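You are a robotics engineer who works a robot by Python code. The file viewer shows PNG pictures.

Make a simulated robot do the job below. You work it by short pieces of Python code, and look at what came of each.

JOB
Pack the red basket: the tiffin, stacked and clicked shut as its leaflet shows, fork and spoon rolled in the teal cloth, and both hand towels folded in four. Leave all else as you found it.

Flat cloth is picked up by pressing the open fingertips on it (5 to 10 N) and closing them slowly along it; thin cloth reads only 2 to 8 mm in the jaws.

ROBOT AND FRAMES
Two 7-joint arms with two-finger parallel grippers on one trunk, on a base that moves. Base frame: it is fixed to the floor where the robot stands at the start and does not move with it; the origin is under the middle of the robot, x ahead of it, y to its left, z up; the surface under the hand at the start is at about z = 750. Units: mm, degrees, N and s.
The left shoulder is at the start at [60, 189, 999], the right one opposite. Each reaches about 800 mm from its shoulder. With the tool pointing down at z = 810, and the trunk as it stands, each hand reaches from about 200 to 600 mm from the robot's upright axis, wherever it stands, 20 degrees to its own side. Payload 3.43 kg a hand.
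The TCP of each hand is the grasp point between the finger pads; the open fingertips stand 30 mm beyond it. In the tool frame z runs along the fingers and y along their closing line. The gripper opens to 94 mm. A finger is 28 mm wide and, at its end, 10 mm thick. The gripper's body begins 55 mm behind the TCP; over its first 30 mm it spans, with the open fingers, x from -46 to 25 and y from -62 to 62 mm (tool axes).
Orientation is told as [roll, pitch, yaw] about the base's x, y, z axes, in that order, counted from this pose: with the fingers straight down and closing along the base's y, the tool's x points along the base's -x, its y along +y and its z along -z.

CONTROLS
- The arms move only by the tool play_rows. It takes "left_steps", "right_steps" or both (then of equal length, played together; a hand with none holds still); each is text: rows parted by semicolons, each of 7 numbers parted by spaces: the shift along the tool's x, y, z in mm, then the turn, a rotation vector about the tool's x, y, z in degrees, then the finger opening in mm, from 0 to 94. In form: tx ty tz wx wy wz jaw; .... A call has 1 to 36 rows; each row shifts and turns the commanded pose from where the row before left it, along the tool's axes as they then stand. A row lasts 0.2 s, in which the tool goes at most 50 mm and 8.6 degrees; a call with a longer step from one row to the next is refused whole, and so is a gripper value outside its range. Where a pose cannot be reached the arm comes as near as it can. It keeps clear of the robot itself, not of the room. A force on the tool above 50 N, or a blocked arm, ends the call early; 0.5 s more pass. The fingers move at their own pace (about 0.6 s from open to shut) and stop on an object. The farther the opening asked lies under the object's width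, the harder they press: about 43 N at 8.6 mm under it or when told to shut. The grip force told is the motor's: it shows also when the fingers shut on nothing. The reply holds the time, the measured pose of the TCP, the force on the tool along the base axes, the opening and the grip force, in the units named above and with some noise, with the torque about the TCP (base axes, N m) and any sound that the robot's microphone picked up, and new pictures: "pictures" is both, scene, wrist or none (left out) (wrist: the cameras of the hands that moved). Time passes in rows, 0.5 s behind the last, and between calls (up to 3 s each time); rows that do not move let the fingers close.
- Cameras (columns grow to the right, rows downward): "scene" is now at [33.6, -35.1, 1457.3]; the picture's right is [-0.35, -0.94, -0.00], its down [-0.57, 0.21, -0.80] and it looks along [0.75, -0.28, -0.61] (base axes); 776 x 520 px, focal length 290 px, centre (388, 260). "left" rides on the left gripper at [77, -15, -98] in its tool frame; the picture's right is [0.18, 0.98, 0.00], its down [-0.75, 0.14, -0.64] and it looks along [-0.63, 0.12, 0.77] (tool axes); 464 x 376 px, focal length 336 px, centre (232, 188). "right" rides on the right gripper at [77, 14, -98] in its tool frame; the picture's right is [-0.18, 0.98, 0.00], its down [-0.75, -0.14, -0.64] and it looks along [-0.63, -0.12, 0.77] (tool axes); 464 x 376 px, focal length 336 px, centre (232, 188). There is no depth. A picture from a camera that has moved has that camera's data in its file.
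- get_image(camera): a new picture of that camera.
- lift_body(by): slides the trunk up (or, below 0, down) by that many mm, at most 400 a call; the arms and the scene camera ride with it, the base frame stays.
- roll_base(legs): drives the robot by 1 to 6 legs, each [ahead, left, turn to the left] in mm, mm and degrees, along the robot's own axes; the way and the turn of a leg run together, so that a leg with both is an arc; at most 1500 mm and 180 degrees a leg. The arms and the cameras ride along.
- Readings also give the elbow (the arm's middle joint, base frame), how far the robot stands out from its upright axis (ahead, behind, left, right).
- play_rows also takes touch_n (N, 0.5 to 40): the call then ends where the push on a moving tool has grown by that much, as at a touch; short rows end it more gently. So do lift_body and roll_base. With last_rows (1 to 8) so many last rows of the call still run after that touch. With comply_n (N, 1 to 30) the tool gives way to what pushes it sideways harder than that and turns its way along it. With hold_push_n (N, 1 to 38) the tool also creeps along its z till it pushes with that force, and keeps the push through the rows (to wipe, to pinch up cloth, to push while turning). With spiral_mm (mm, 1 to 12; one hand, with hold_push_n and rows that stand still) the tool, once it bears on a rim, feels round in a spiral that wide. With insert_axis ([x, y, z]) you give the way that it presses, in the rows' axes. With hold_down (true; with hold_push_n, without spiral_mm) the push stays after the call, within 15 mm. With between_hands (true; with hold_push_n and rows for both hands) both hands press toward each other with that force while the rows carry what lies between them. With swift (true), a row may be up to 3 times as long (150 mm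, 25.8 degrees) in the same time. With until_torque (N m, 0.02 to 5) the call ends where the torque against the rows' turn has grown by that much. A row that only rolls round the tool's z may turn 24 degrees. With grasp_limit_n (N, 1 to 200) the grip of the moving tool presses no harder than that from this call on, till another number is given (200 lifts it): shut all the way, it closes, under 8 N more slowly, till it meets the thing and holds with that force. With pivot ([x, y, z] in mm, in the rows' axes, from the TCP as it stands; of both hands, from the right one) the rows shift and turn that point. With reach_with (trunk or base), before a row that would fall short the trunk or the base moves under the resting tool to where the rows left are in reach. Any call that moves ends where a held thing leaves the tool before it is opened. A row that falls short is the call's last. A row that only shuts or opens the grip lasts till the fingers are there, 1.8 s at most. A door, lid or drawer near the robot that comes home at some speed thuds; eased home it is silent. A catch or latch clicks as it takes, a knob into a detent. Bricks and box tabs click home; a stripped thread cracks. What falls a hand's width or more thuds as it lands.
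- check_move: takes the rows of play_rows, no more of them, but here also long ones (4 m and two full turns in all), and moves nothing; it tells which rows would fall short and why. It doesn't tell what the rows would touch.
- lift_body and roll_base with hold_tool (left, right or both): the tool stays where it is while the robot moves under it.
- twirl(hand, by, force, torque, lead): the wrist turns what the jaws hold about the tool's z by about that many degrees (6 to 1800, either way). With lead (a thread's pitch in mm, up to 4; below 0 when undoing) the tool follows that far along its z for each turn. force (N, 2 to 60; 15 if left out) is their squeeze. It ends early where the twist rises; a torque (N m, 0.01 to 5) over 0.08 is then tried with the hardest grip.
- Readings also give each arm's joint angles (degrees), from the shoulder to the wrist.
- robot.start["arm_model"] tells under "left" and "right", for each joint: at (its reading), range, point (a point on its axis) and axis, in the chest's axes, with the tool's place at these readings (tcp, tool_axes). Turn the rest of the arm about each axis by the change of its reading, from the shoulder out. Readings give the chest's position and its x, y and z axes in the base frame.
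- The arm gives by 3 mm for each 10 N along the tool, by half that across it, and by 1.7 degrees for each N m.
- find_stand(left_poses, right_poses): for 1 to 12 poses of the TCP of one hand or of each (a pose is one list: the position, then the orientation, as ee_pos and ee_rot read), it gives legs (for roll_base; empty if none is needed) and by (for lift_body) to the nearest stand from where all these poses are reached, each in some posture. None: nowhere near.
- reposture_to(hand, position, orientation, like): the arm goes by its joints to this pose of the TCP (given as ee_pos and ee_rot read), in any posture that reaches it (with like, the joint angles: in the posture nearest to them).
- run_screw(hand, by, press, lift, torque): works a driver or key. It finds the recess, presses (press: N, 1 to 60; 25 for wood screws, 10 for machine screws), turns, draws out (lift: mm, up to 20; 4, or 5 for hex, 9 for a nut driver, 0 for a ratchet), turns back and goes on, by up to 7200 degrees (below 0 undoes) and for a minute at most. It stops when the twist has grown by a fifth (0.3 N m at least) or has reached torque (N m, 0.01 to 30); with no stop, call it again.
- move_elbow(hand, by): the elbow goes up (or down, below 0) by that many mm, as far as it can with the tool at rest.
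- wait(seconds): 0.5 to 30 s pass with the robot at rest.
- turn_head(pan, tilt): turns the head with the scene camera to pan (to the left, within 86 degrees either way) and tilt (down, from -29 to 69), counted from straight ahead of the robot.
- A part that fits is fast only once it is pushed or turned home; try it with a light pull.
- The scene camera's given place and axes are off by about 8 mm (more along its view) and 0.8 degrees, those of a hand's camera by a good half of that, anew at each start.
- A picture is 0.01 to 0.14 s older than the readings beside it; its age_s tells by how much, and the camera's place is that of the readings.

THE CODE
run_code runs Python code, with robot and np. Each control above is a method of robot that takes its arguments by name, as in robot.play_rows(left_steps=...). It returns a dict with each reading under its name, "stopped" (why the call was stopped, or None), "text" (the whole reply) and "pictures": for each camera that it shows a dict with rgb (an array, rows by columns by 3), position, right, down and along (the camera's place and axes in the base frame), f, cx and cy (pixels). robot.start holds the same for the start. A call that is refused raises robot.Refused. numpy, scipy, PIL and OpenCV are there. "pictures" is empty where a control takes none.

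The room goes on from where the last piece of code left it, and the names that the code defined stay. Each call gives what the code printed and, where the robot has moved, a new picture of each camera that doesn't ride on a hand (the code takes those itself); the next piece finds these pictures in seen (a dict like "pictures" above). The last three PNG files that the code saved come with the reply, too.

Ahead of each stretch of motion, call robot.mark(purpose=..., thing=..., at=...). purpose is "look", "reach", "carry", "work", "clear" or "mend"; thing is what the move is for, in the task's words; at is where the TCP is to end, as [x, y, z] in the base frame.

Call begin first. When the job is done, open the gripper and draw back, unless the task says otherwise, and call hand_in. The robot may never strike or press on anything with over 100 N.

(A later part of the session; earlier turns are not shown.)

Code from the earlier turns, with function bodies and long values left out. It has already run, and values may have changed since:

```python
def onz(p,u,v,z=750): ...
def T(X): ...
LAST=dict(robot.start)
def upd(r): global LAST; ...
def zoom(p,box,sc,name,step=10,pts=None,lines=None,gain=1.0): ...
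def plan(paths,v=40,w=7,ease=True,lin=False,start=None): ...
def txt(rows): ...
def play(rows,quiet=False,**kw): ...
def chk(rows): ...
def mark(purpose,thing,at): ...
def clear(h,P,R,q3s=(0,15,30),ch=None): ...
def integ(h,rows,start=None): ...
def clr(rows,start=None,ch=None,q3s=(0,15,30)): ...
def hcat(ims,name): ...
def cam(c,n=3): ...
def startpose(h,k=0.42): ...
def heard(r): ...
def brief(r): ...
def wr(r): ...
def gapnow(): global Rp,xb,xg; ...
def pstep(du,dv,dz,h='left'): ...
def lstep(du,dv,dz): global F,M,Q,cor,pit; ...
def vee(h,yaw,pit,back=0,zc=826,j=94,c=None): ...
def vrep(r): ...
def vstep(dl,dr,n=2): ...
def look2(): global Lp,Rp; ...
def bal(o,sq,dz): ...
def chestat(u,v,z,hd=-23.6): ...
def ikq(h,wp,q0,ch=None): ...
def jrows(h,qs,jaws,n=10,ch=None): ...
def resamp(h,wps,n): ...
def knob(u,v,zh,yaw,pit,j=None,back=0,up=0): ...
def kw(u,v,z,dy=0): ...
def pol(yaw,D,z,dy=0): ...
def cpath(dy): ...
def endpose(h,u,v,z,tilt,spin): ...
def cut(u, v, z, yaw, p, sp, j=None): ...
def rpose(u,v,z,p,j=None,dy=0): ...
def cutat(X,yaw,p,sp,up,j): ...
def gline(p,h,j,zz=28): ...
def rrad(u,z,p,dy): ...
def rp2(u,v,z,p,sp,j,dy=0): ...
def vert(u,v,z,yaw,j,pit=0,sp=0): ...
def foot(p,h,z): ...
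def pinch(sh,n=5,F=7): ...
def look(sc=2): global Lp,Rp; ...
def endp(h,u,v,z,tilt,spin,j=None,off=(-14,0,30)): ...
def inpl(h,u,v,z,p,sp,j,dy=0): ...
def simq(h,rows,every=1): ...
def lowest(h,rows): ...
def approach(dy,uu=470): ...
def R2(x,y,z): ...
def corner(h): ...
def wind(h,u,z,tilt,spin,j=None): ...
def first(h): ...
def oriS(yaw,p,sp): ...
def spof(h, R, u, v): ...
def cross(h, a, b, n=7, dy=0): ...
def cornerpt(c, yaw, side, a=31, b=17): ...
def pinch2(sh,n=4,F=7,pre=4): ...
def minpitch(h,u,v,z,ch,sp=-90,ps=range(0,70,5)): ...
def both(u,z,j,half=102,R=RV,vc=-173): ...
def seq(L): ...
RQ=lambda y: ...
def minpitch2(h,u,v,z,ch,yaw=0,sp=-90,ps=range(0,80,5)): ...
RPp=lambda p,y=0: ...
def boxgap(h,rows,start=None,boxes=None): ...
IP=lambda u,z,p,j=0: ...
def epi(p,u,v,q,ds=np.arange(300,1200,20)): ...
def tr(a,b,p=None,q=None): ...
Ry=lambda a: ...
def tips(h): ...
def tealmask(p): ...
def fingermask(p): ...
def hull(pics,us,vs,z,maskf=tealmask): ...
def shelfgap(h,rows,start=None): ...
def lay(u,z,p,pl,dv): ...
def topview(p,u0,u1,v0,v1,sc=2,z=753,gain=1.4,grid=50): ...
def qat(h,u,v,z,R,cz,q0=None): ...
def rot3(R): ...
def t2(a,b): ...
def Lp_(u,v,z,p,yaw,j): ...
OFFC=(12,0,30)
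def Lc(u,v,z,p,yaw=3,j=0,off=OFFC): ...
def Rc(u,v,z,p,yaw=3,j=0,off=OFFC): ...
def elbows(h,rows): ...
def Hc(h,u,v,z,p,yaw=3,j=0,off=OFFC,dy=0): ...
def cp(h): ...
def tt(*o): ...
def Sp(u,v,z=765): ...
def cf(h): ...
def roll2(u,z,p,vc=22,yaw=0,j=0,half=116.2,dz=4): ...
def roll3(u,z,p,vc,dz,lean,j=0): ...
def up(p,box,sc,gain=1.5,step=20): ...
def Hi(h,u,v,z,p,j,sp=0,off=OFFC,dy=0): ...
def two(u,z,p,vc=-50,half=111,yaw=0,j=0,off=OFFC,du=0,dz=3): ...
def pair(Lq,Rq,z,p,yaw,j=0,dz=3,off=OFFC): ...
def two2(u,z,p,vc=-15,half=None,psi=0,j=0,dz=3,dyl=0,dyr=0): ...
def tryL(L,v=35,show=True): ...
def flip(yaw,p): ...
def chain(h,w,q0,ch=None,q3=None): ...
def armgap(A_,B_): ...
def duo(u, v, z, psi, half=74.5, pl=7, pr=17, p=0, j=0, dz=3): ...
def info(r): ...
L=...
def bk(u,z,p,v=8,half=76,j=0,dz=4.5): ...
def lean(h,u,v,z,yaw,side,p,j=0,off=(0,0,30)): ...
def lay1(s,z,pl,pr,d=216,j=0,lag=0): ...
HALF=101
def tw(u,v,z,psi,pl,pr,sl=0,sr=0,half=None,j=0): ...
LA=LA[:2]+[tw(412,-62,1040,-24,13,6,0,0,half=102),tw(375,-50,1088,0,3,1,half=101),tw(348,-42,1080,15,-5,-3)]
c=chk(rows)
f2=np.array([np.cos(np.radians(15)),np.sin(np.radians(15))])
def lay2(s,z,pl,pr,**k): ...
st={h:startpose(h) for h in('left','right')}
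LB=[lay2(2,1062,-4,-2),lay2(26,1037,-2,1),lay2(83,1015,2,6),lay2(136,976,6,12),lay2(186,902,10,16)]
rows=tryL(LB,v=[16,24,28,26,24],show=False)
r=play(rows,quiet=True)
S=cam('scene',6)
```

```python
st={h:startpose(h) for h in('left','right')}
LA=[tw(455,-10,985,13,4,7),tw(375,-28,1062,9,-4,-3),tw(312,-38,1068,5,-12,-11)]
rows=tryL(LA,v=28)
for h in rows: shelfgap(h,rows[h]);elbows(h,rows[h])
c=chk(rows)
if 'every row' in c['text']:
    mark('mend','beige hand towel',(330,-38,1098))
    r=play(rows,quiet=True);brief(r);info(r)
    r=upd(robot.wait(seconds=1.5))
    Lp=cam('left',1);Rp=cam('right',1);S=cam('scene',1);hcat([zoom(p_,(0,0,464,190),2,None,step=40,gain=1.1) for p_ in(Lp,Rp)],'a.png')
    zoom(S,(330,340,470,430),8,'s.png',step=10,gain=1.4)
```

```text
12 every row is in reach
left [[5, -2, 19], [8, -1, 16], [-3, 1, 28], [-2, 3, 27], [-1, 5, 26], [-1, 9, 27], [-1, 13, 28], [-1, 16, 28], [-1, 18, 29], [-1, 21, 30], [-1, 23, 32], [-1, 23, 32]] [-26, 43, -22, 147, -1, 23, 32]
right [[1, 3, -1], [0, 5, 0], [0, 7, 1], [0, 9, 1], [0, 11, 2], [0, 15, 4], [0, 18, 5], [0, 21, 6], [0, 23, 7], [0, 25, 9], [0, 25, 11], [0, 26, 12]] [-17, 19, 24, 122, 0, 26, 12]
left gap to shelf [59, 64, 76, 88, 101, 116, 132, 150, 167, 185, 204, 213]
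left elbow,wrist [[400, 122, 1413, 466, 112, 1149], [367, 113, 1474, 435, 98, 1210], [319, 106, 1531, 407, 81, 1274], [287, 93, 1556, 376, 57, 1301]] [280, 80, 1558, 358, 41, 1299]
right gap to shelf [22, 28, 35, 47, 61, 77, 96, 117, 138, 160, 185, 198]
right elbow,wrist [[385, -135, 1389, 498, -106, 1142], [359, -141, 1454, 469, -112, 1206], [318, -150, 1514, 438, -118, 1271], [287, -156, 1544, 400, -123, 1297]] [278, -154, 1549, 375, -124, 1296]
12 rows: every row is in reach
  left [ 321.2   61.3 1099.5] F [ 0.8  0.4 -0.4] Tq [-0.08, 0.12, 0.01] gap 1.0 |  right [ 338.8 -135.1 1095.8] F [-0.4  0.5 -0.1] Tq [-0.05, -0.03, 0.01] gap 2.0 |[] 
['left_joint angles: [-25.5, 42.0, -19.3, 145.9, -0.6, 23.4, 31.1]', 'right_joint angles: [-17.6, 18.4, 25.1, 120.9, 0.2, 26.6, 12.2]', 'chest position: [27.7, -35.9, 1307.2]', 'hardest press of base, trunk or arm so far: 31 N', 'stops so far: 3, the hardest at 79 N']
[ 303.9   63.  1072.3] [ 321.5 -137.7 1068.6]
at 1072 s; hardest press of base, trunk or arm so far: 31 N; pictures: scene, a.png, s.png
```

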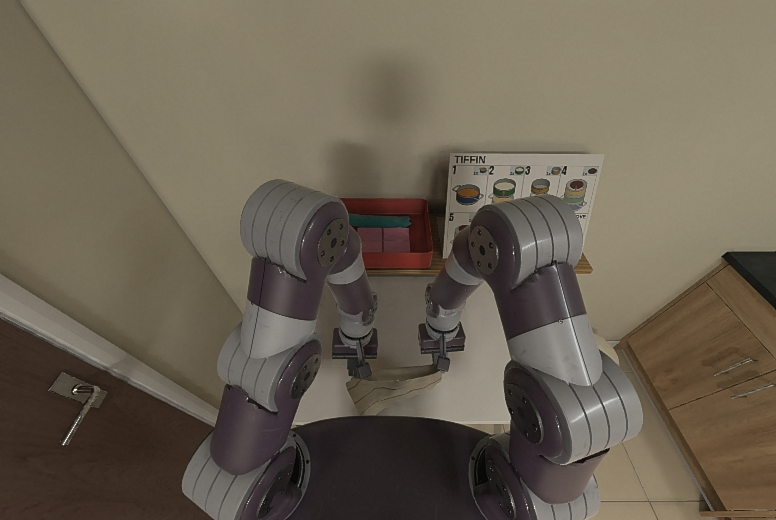

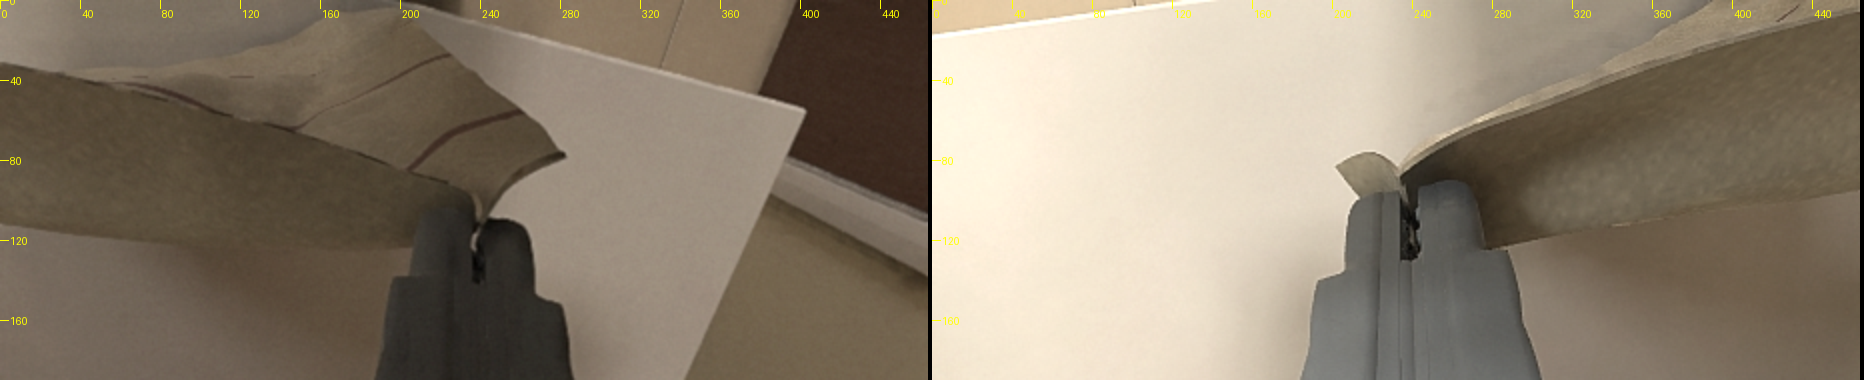

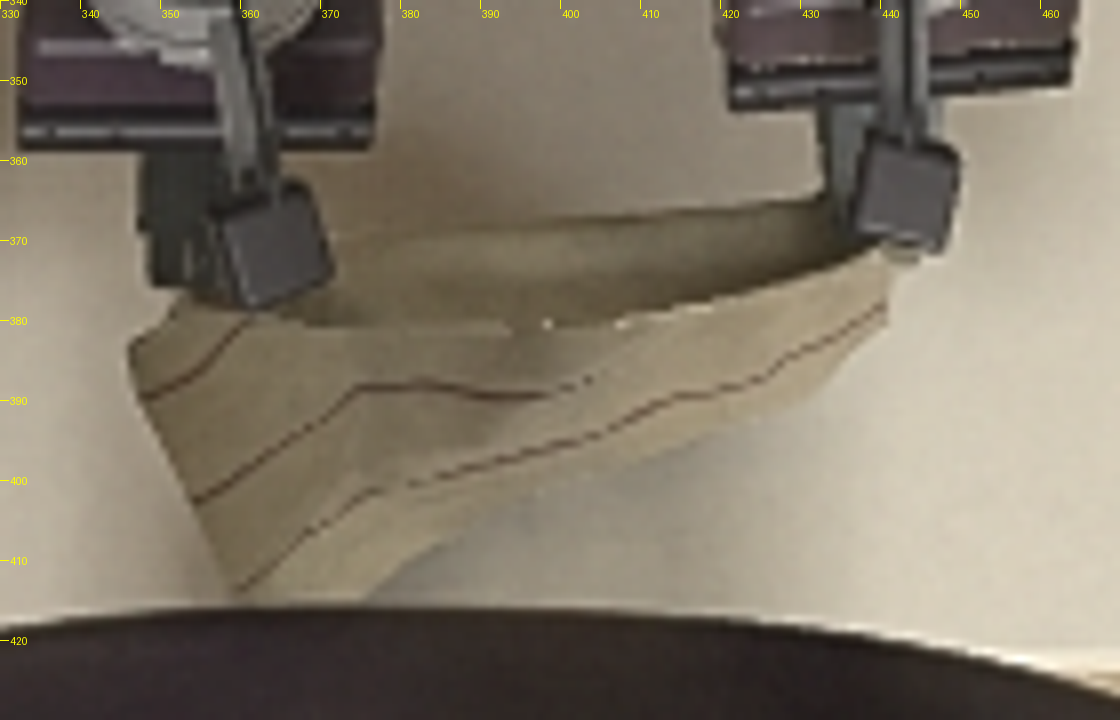

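```python
import inspect
S=cam('scene',3)
zoom(S,(150,100,650,520),2,'b.png',step=40,gain=1.3) if True else None
look()
for h in('left','right'): print(h,cp(h).round(1),LAST.get(h) if isinstance(LAST,dict) and False else '')
print(OFFC,HALF)
```

```text
left [ 303.4   62.9 1072.4] 
right [ 321.  -138.3 1068.8] 
(12, 0, 30) 101
at 1072 s; hardest press of base, trunk or arm so far: 31 N; pictures: b.png, a.png
```

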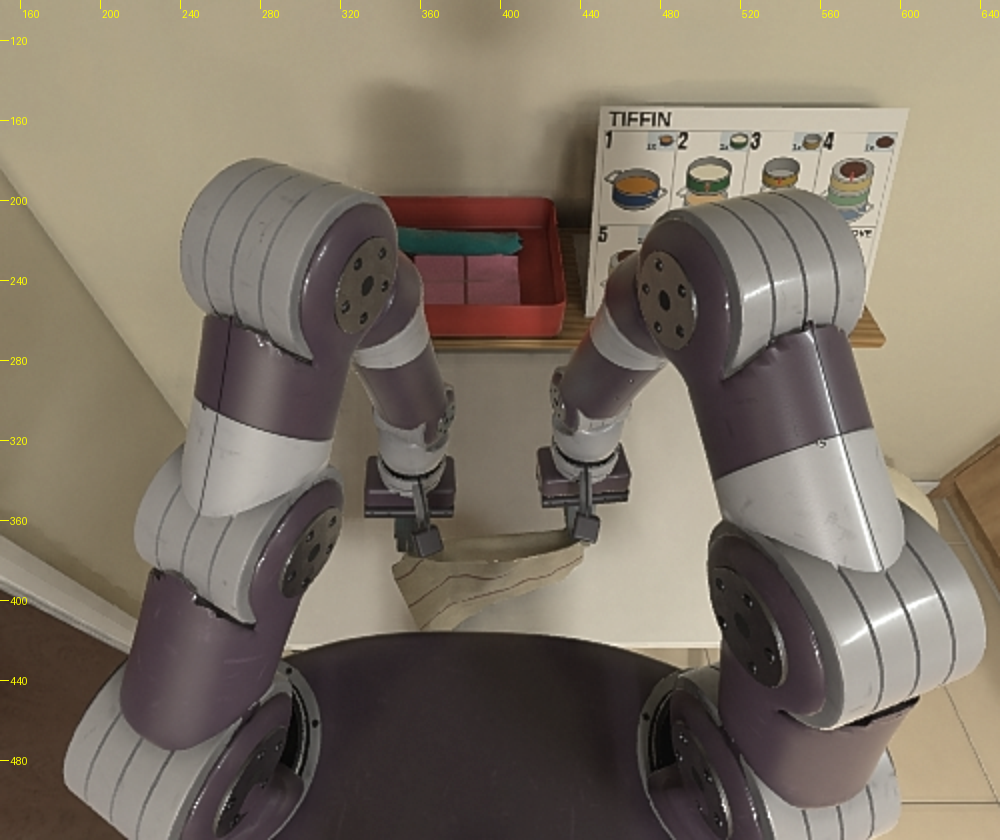

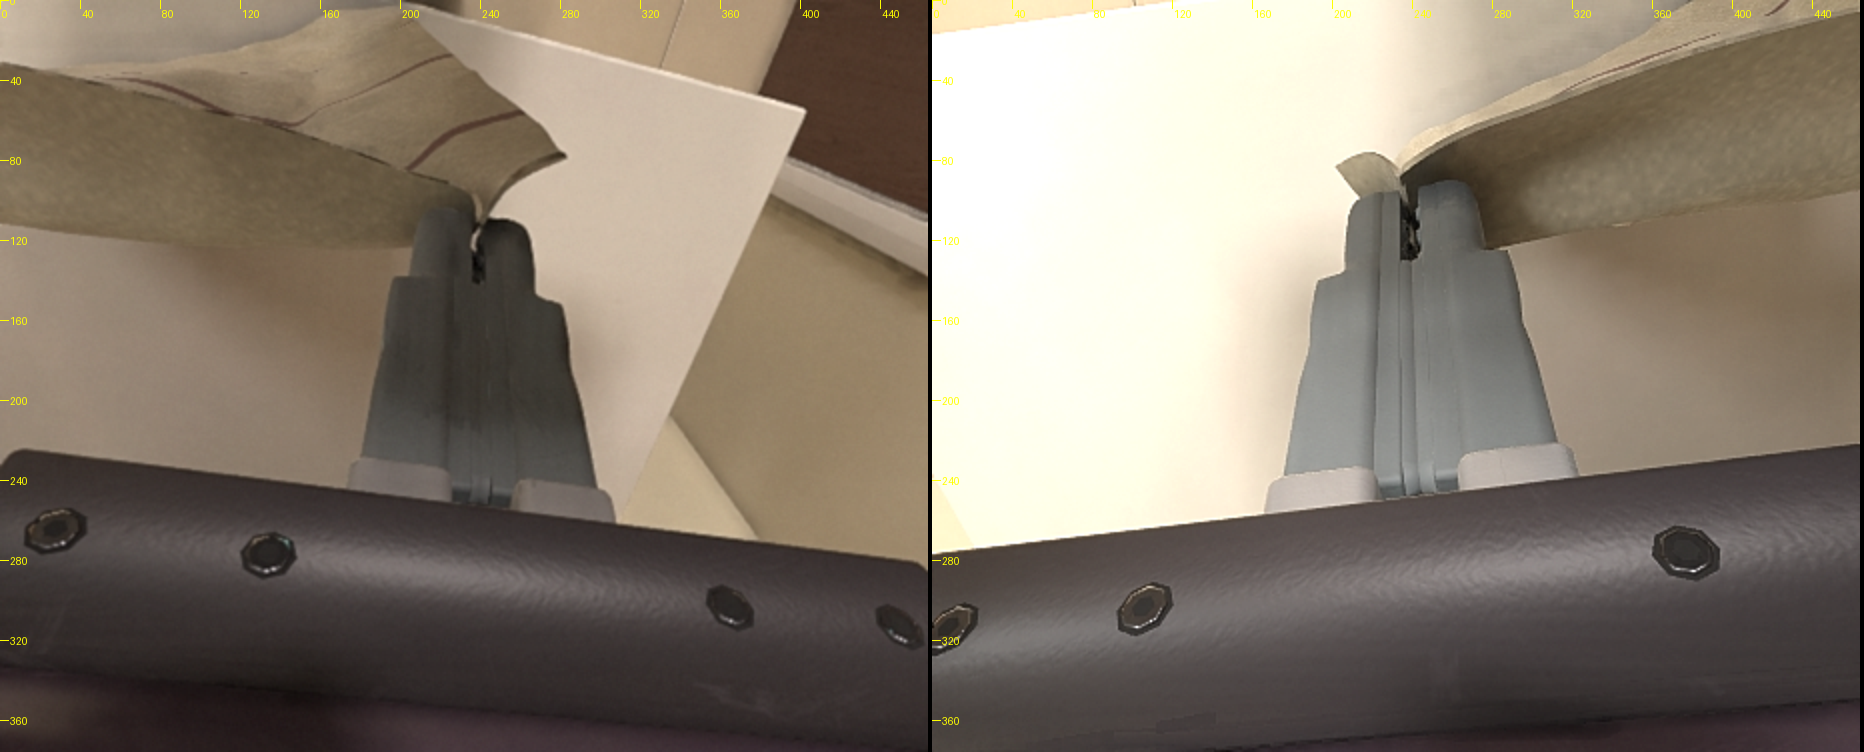

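```python
def tw2(u,v,zl,zr,psi,pl,pr,sl=0,sr=0,half=None,j=0):
    half=half or HALF;e=np.array([-np.sin(np.radians(psi)),np.cos(np.radians(psi))])*half
    return {'left':lean('left',u+e[0],v+e[1],zl,psi,sl,pl,j,OFFC),'right':lean('right',u-e[0],v-e[1],zr,psi,sr,pr,j,OFFC)}
print(T(onz(S,(365,415),785)).round(0))
st={h:startpose(h) for h in('left','right')}
L=[tw2(318,-38,1050,1032,4,-11,-10),tw2(352,-35,1041,1016,7,-7,-5),tw2(402,-28,1033,1009,12,-2,2)]
rows=tryL(L,v=22)
clr(rows,start=st)
```

```text
Traceback (most recent call last):
  File "code434", line 4, in <module>
    print(T(onz(S,(365,415),785)).round(0))
            ~~~^^^^^^^^^^^^^^^^^
  File "code2", line 9, in onz
    o,d=ray(p,u,v); return o+d*(z-o[2])/d[2]
        ~~~^^^^^^^
  File "code2", line 6, in ray
    d=np.array(p['along'])+(u-p['cx'])/p['f']*np.array(p['right'])+(v-p['cy'])/p['f']*np.array(p['down'])
                            ~^~~~~~~~
TypeError: unsupported operand type(s) for -: 'tuple' and 'float'
at 1072 s; hardest press of base, trunk or arm so far: 31 N; pictures: none, as the robot has not moved
```

```python
print(T(onz(S,365,415,785)).round(0))
st={h:startpose(h) for h in('left','right')}
L=[tw2(318,-38,1050,1032,4,-11,-10),tw2(352,-35,1041,1016,7,-7,-5),tw2(402,-28,1033,1009,12,-2,2)]
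rows=tryL(L,v=22)
clr(rows,start=st)
```

```text
[283.  52. 785.]
8 every row is in reach
left [[-1, 22, 31], [-1, 20, 30], [-1, 18, 30], [-1, 16, 30], [-1, 15, 30], [-1, 14, 30], [-1, 13, 30], [0, 12, 30]] [-18, 50, -19, 139, 0, 12, 30]
right [[0, 24, 12], [0, 21, 13], [0, 18, 12], [0, 16, 10], [0, 15, 8], [0, 14, 6], [0, 13, 3], [0, 13, 2]] [-14, 31, 27, 107, 0, 13, 2]
left clear min 156 at row 7 of 8, end 156; wrist dist max 319
right clear min 119 at row 7 of 8, end 119; wrist dist max 345
at 1072 s; hardest press of base, trunk or arm so far: 31 N; pictures: scene
```

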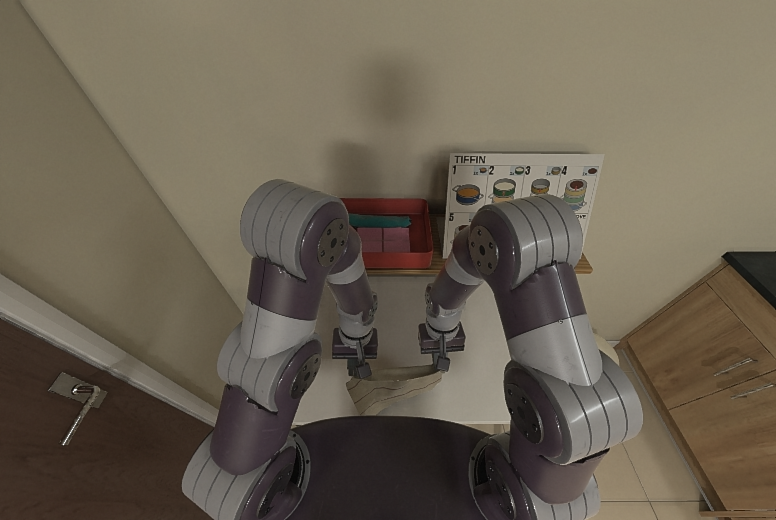

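```python
mark('work','beige hand towel: lay its lower half flat',(402,-28,1050))
r=play(rows)
S=cam('scene',3)
hcat([zoom(S,(300,300,500,450),5,None,step=20,gain=1.3),topview(S,260,540,-220,160,2.6,757,1.4)],'b.png')
look()
```

```text
left uvz [ 394.3   73.3 1062.1] rot [ 1.   1.9 11.7] F [ 0.3  0.1 -0.3] Tq [-0.06, 0.05, -0.03] gap 1.0 grip 43.4 q [-17.5, 49.2, -17.5, 137.9, -0.1, 12.4, 29.5] elb [ 320.5   96.2 1527.8]
right uvz [ 433.3 -124.2 1039.7] rot [-0.1 -2.1 11.8] F [-0.2  0.5 -0.3] Tq [-0.05, -0.01, -0.05] gap 2.0 grip 43.1 q [-14.8, 30.8, 27.3, 107.0, -1.3, 12.7, 4.1] elb [ 323.4 -151.2 1498.1]
  >> left joints allow a turn about the tool's z of: [200.0, -140.0]
  >> right joints allow a turn about the tool's z of: [170.0, -170.0]
  >> hardest press of base, trunk or arm so far: 31 N
  >> stops so far: 3, the hardest at 79 N
at 1075 s; hardest press of base, trunk or arm so far: 31 N; pictures: scene, b.png, a.png
```

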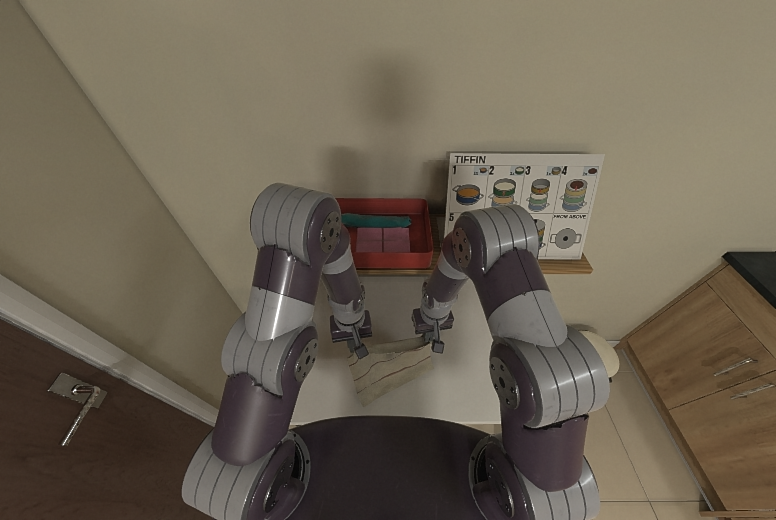

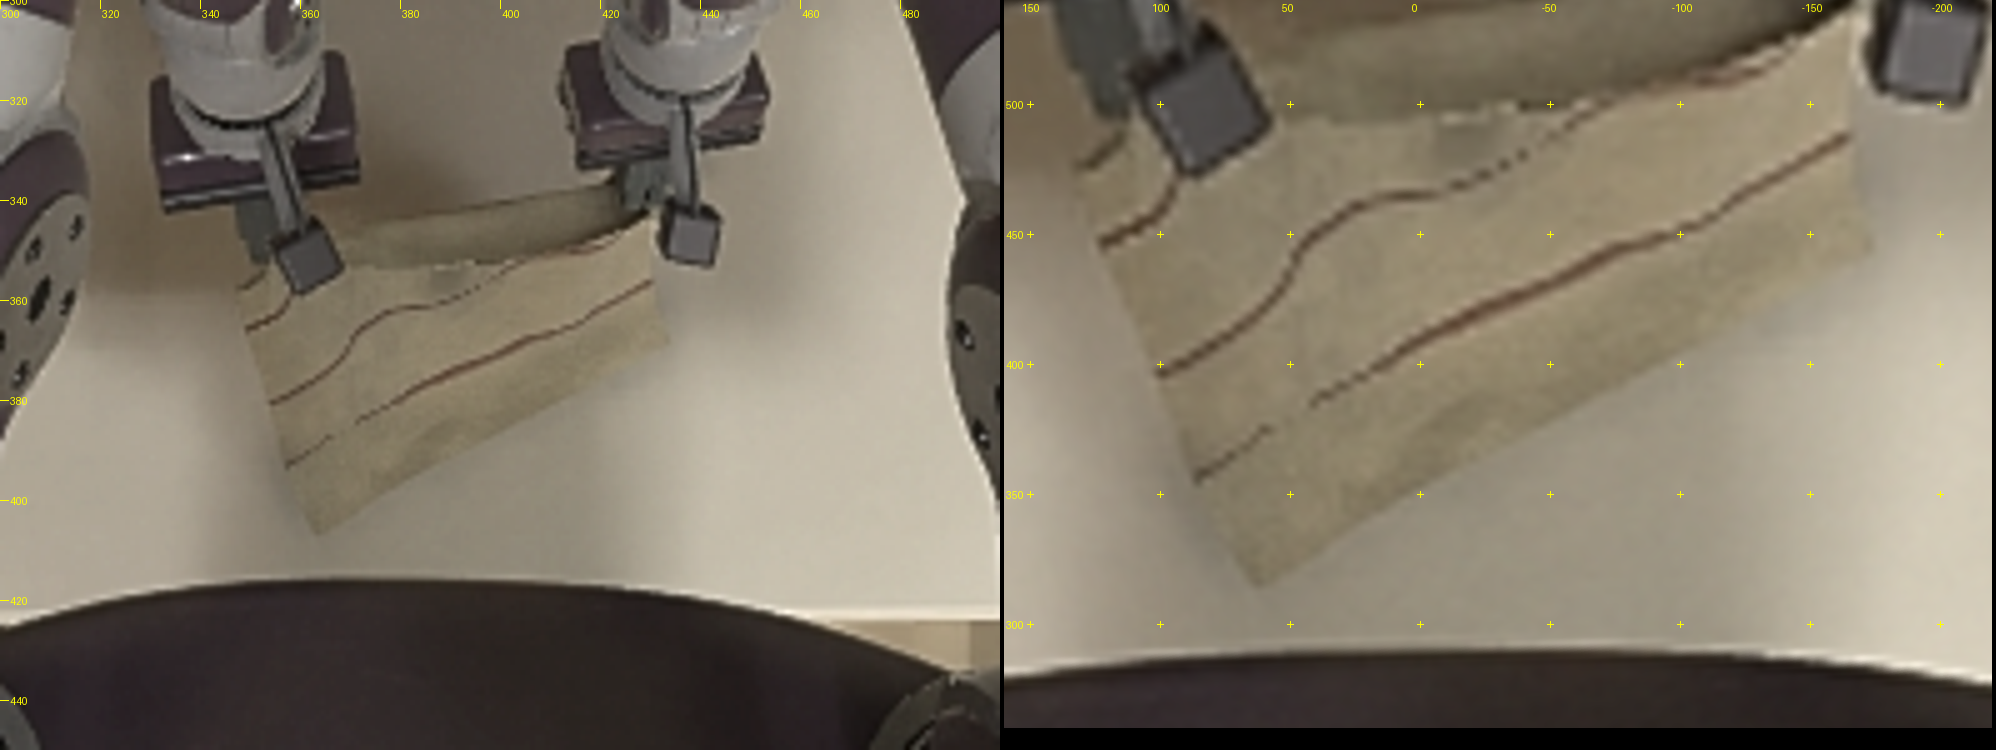

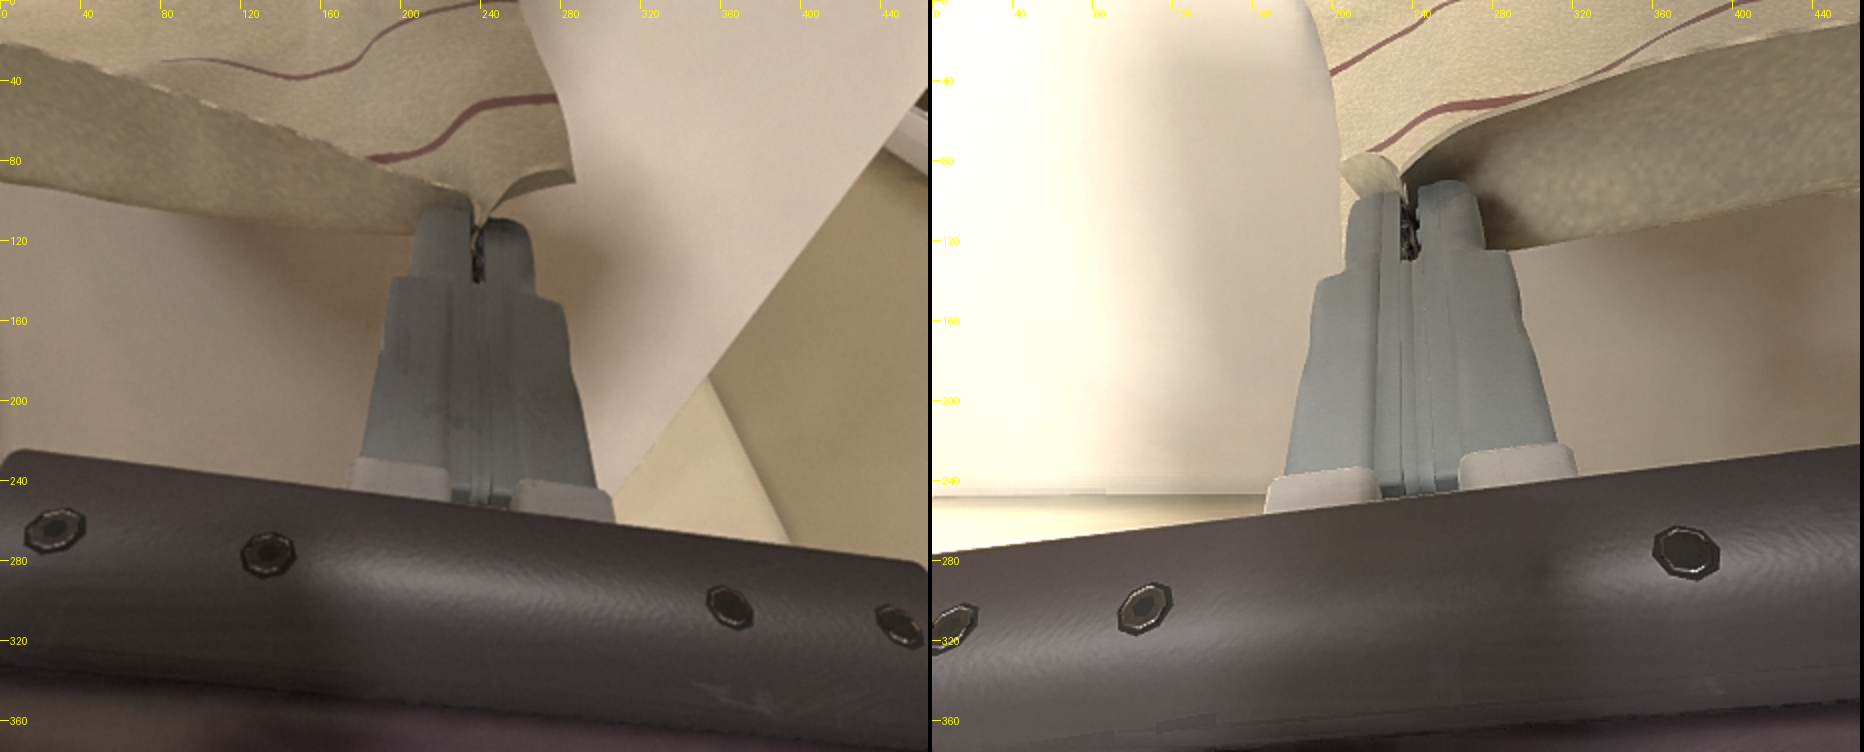

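```python
HEM=np.array([379.,-56.]);PS=29.
def ly(s,zl,zr,pl,pr,psi=None,lat=0,**k):
    f=np.array([np.cos(np.radians(PS)),np.sin(np.radians(PS))]);e=np.array([-f[1],f[0]]);q=HEM+s*f+lat*e
    return tw2(q[0],q[1],zl,zr,PS if psi is None else psi,pl,pr,**k)
st={h:startpose(h) for h in('left','right')}
L=[ly(82,1008,994,1,7,22,8),ly(132,962,948,5,13,27,4),ly(168,912,899,9,17,29,2),ly(174,887,875,10,18,29,2)]
rows=tryL(L,v=28)
clr(rows,start=st)
```

```text
10 every row is in reach
left [[0, 12, 31], [0, 10, 33], [0, 8, 36], [0, 5, 36], [0, 3, 36], [3, 1, 33], [-2, -2, 38], [-2, -4, 37], [-1, -7, 37], [-1, -8, 36]] [-6, 76, -15, 117, -1, -8, 36]
right [[-1, 13, 2], [-1, 13, -2], [0, 13, -6], [0, 12, -7], [0, 11, -8], [0, 9, -10], [-1, 8, -10], [-1, 7, -10], [-1, 5, -10], [-1, 5, -10]] [-18, 68, 20, 69, -1, 5, -10]
left clear min 89 at row 8 of 10, end 91; wrist dist max 400
right clear min 16 at row 7 of 10, end 22; wrist dist max 488
at 1075 s; hardest press of base, trunk or arm so far: 31 N; pictures: scene
```

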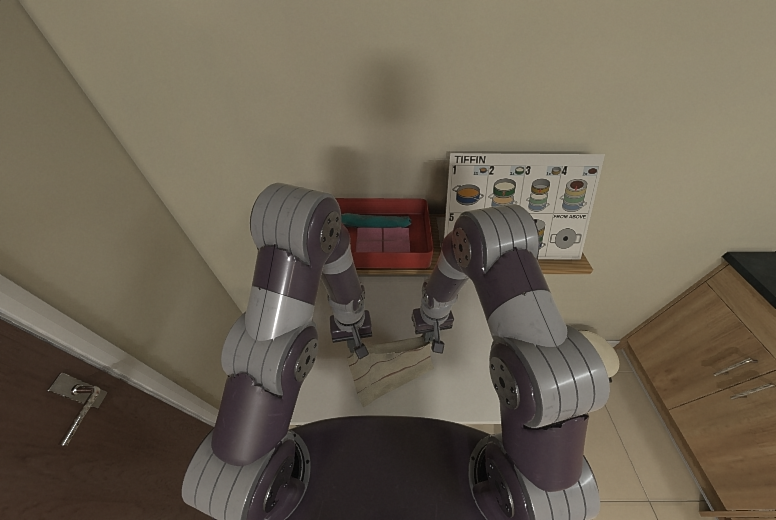

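```python
L=[ly(82,1008,994,-1,9,22,8),ly(130,962,948,0,16,27,4),ly(165,912,899,0,20,29,2),ly(172,887,875,0,20,29,2)]
rows=tryL(L,v=28)
clr(rows,start=st)
c=np.array([clear('right',P,R,(0,15,30),None) for P,R in integ('right',rows['right'],st['right'])])
if c[:,0].min()>22:
    mark('work','beige hand towel: lay its lower half flat',(530,28,910))
    r=play(rows)
    S=cam('scene',3)
    hcat([zoom(S,(300,280,500,430),5,None,step=20,gain=1.3),topview(S,280,640,-220,190,2.4,757,1.4)],'b.png')
    look()
```

```text
9 every row is in reach
left [[0, 12, 31], [0, 11, 34], [0, 11, 36], [0, 10, 37], [0, 9, 37], [0, 10, 37], [0, 10, 36], [0, 10, 36], [0, 10, 36]] [-6, 79, -17, 108, 0, 10, 36]
right [[-1, 12, 2], [-1, 11, -2], [0, 10, -6], [-1, 7, -7], [-1, 4, -8], [-2, 2, -8], [-4, 1, -7], [-6, 1, -6], [-5, 1, -6]] [-18, 65, 24, 69, -5, 1, -6]
left clear min 62 at row 8 of 9, end 62; wrist dist max 434
right clear min 27 at row 6 of 9, end 30; wrist dist max 480
left uvz [490.4 125.1 916.6] rot [ 0.  -0.2 29.2] F [ 0.5  0.  -0.6] Tq [-0.03, 0.09, -0.03] gap 1.0 grip 42.8 q [-6.1, 77.2, -14.3, 107.6, -0.8, 9.3, 36.3] elb [ 408.   132.3 1384.1]
right uvz [577.3 -56.6 906.7] rot [ -3.9 -19.6  29.5] F [-0.4  0.9  0. ] Tq [-0.09, -0.04, -0.09] gap 2.0 grip 42.9 q [-18.0, 65.8, 22.6, 71.2, -0.2, 0.3, -10.8] elb [ 387.6 -117.8 1342. ]
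  >> left joints allow a turn about the tool's z of: [210.0, -130.0]
  >> right joints allow a turn about the tool's z of: [340.0, -320.0]
  >> hardest press of base, trunk or arm so far: 31 N
  >> stops so far: 3, the hardest at 79 N
at 1077 s; hardest press of base, trunk or arm so far: 31 N; pictures: scene, b.png, a.png
```

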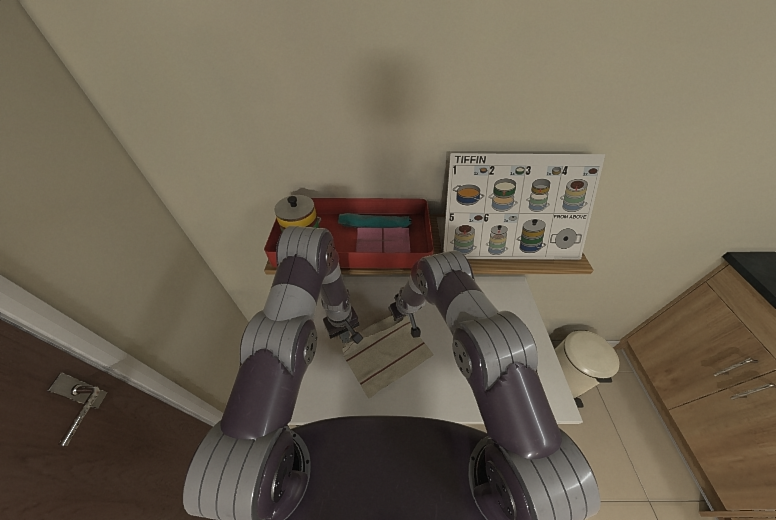

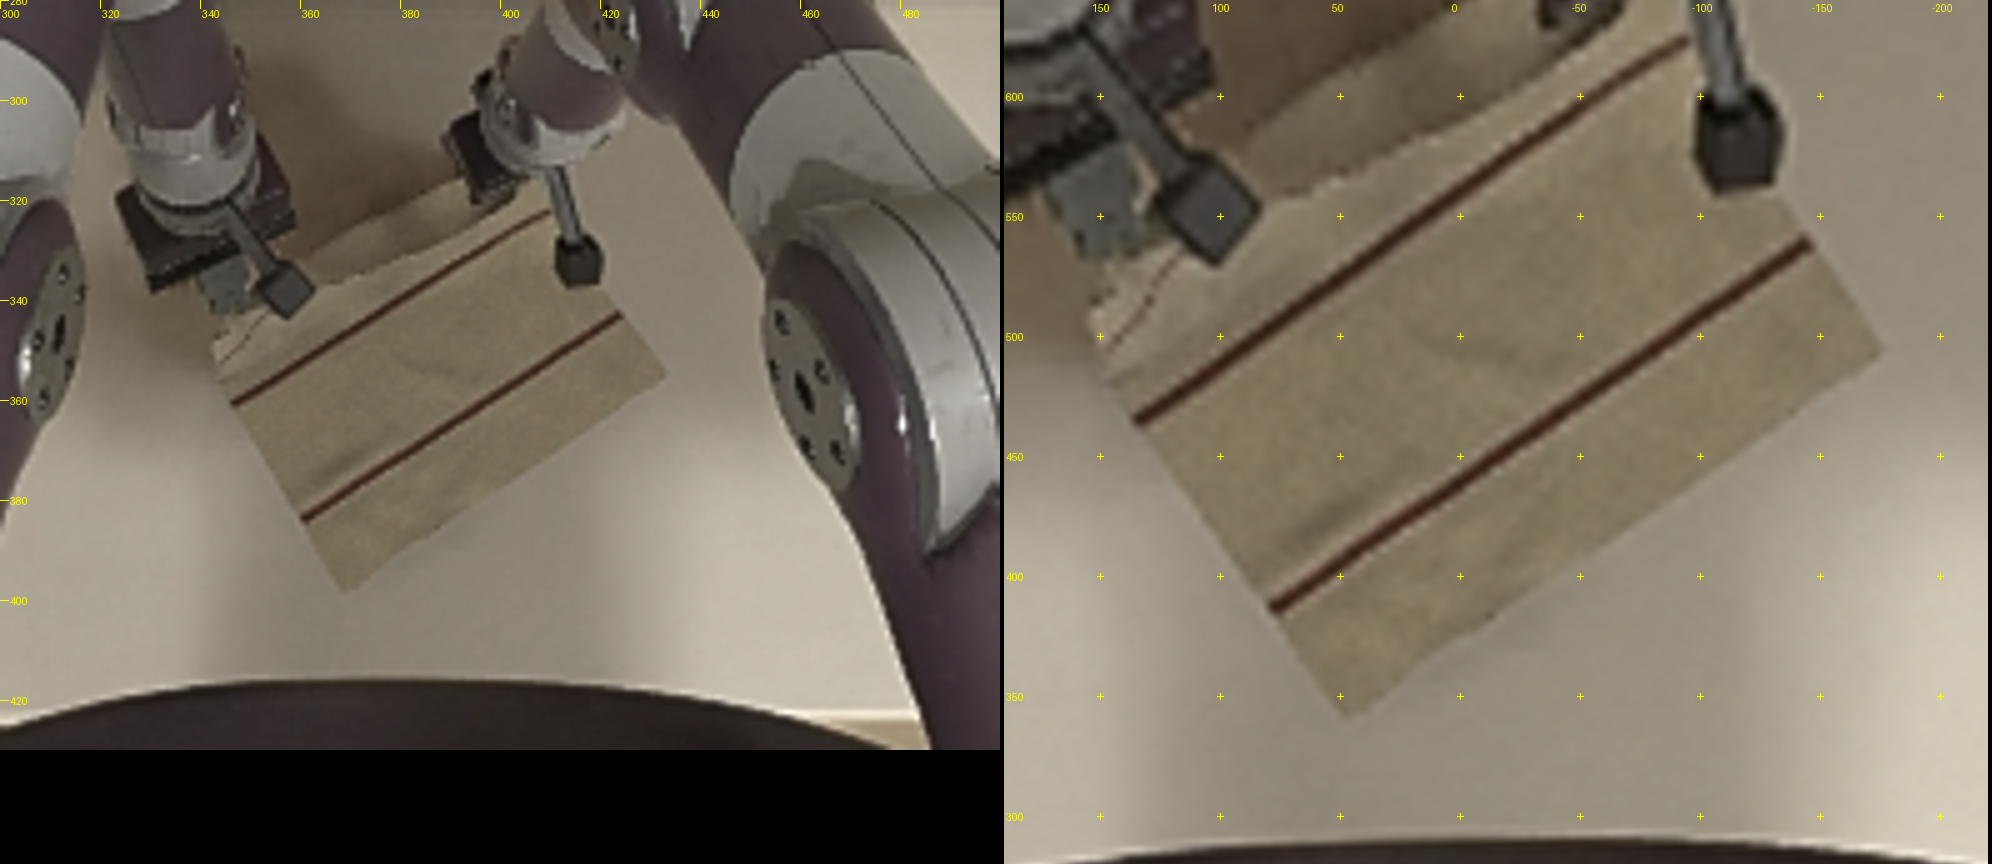

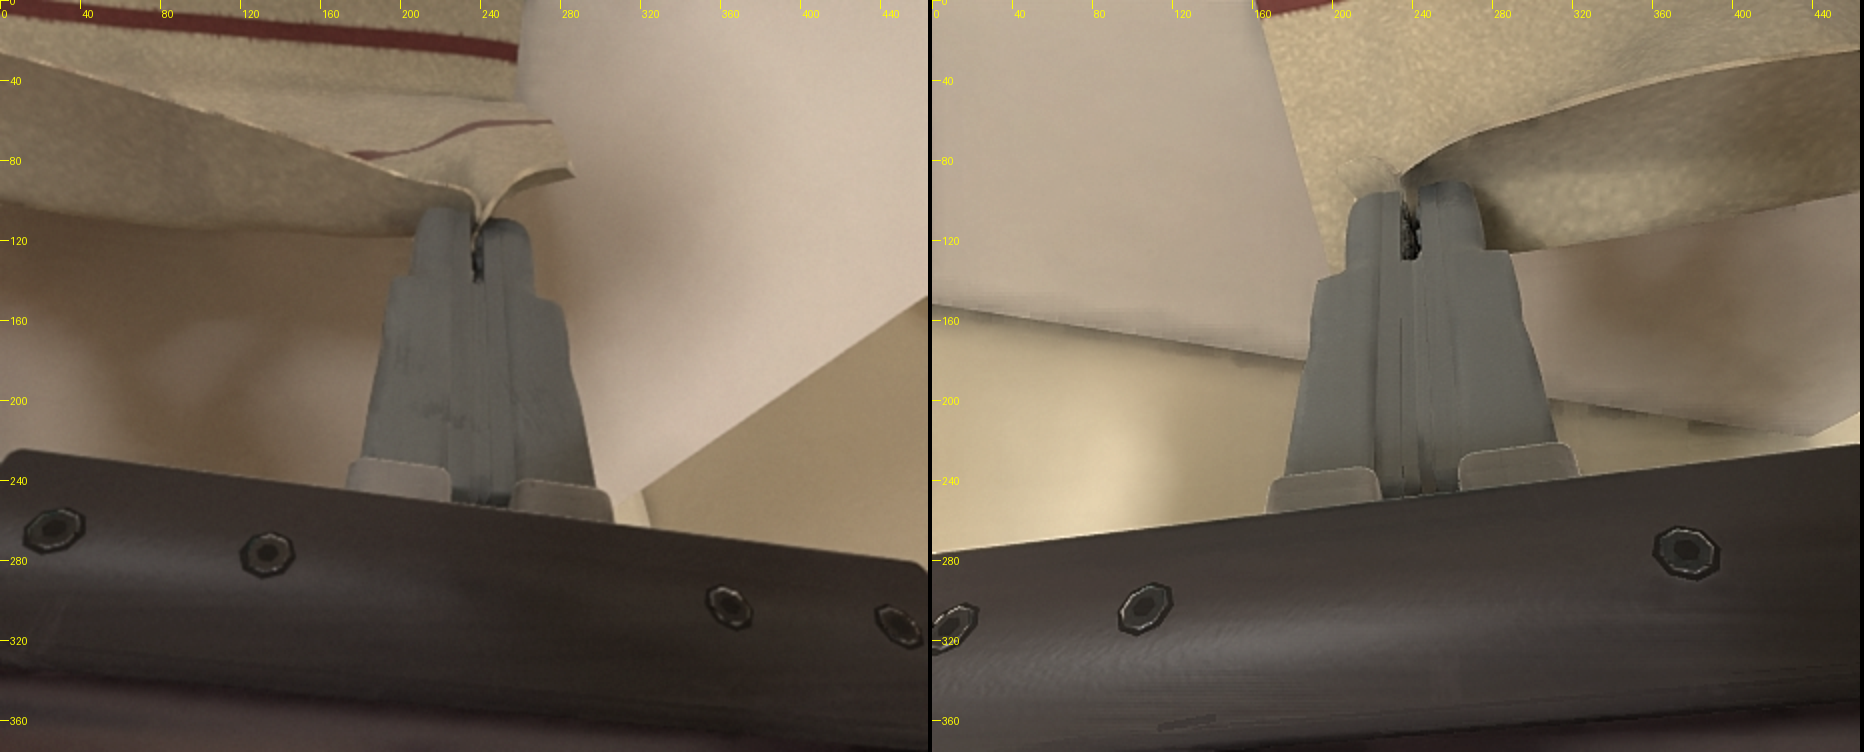

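```python
HEM=np.array([417.5,-64.]);PS=34.7
st={h:startpose(h) for h in('left','right')}
L=[ly(112,862,855,0,17,33,6),ly(74,824,820,1,13,34.7,-1),ly(46,790,786,2,10,34.7,-3)]
rows=tryL(L,v=28)
clr(rows,start=st)
c=np.array([clear('right',P,R,(0,15,30),None) for P,R in integ('right',rows['right'],st['right'])])
cm=robot.check_move(**{h+'_steps':txt(x[:36]) for h,x in rows.items()})
if c[:,0].min()>22 and 'every row' in cm['text']:
    mark('work','beige hand towel: first fold',(455,-38,815))
    r=play(rows)
    S=cam('scene',3)
    hcat([zoom(S,(300,280,500,430),5,None,step=20,gain=1.3),topview(S,280,660,-220,190,2.4,757,1.4)],'b.png')
    look()
```

```text
7 every row is in reach
left [[-1, 8, 39], [-1, 5, 44], [-2, 2, 48], [1, -2, 48], [1, -5, 52], [0, -8, 54], [0, -9, 55]] [-21, 90, -9, 106, 0, -9, 55]
right [[3, 1, -16], [-1, 2, -15], [-2, 2, -15], [-2, 2, -18], [-2, 2, -19], [-2, 2, -20], [-2, 2, -20]] [-13, 76, 26, 65, -2, 2, -20]
left clear min 70 at row 0 of 7, end 133; wrist dist max 430
right clear min 33 at row 0 of 7, end 76; wrist dist max 488
left uvz [408.3  49.6 820.9] rot [-1.4 -1.  34.8] F [ 0.5 -0.1 -0.2] Tq [-0.02, 0.08, -0.04] gap 0.7 grip 42.7 q [-20.7, 88.8, -7.1, 105.2, 0.2, -8.7, 55.4] elb [ 398.3   52.9 1299.9]
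right uvz [ 519.7 -119.1  817.8] rot [-4.2 -9.1 35.1] F [-0.4  0.8  0. ] Tq [-0.09, -0.03, -0.07] gap 2.0 grip 43.1 q [-12.7, 75.7, 27.4, 64.2, -10.0, 2.6, -12.3] elb [ 390.9 -145.5 1276.8]
  >> left joints allow a turn about the tool's z of: [220.0, -110.0]
  >> right joints allow a turn about the tool's z of: [190.0, -310.0]
  >> hardest press of base, trunk or arm so far: 31 N
  >> stops so far: 3, the hardest at 79 N
at 1079 s; hardest press of base, trunk or arm so far: 31 N; pictures: scene, b.png, a.png
```

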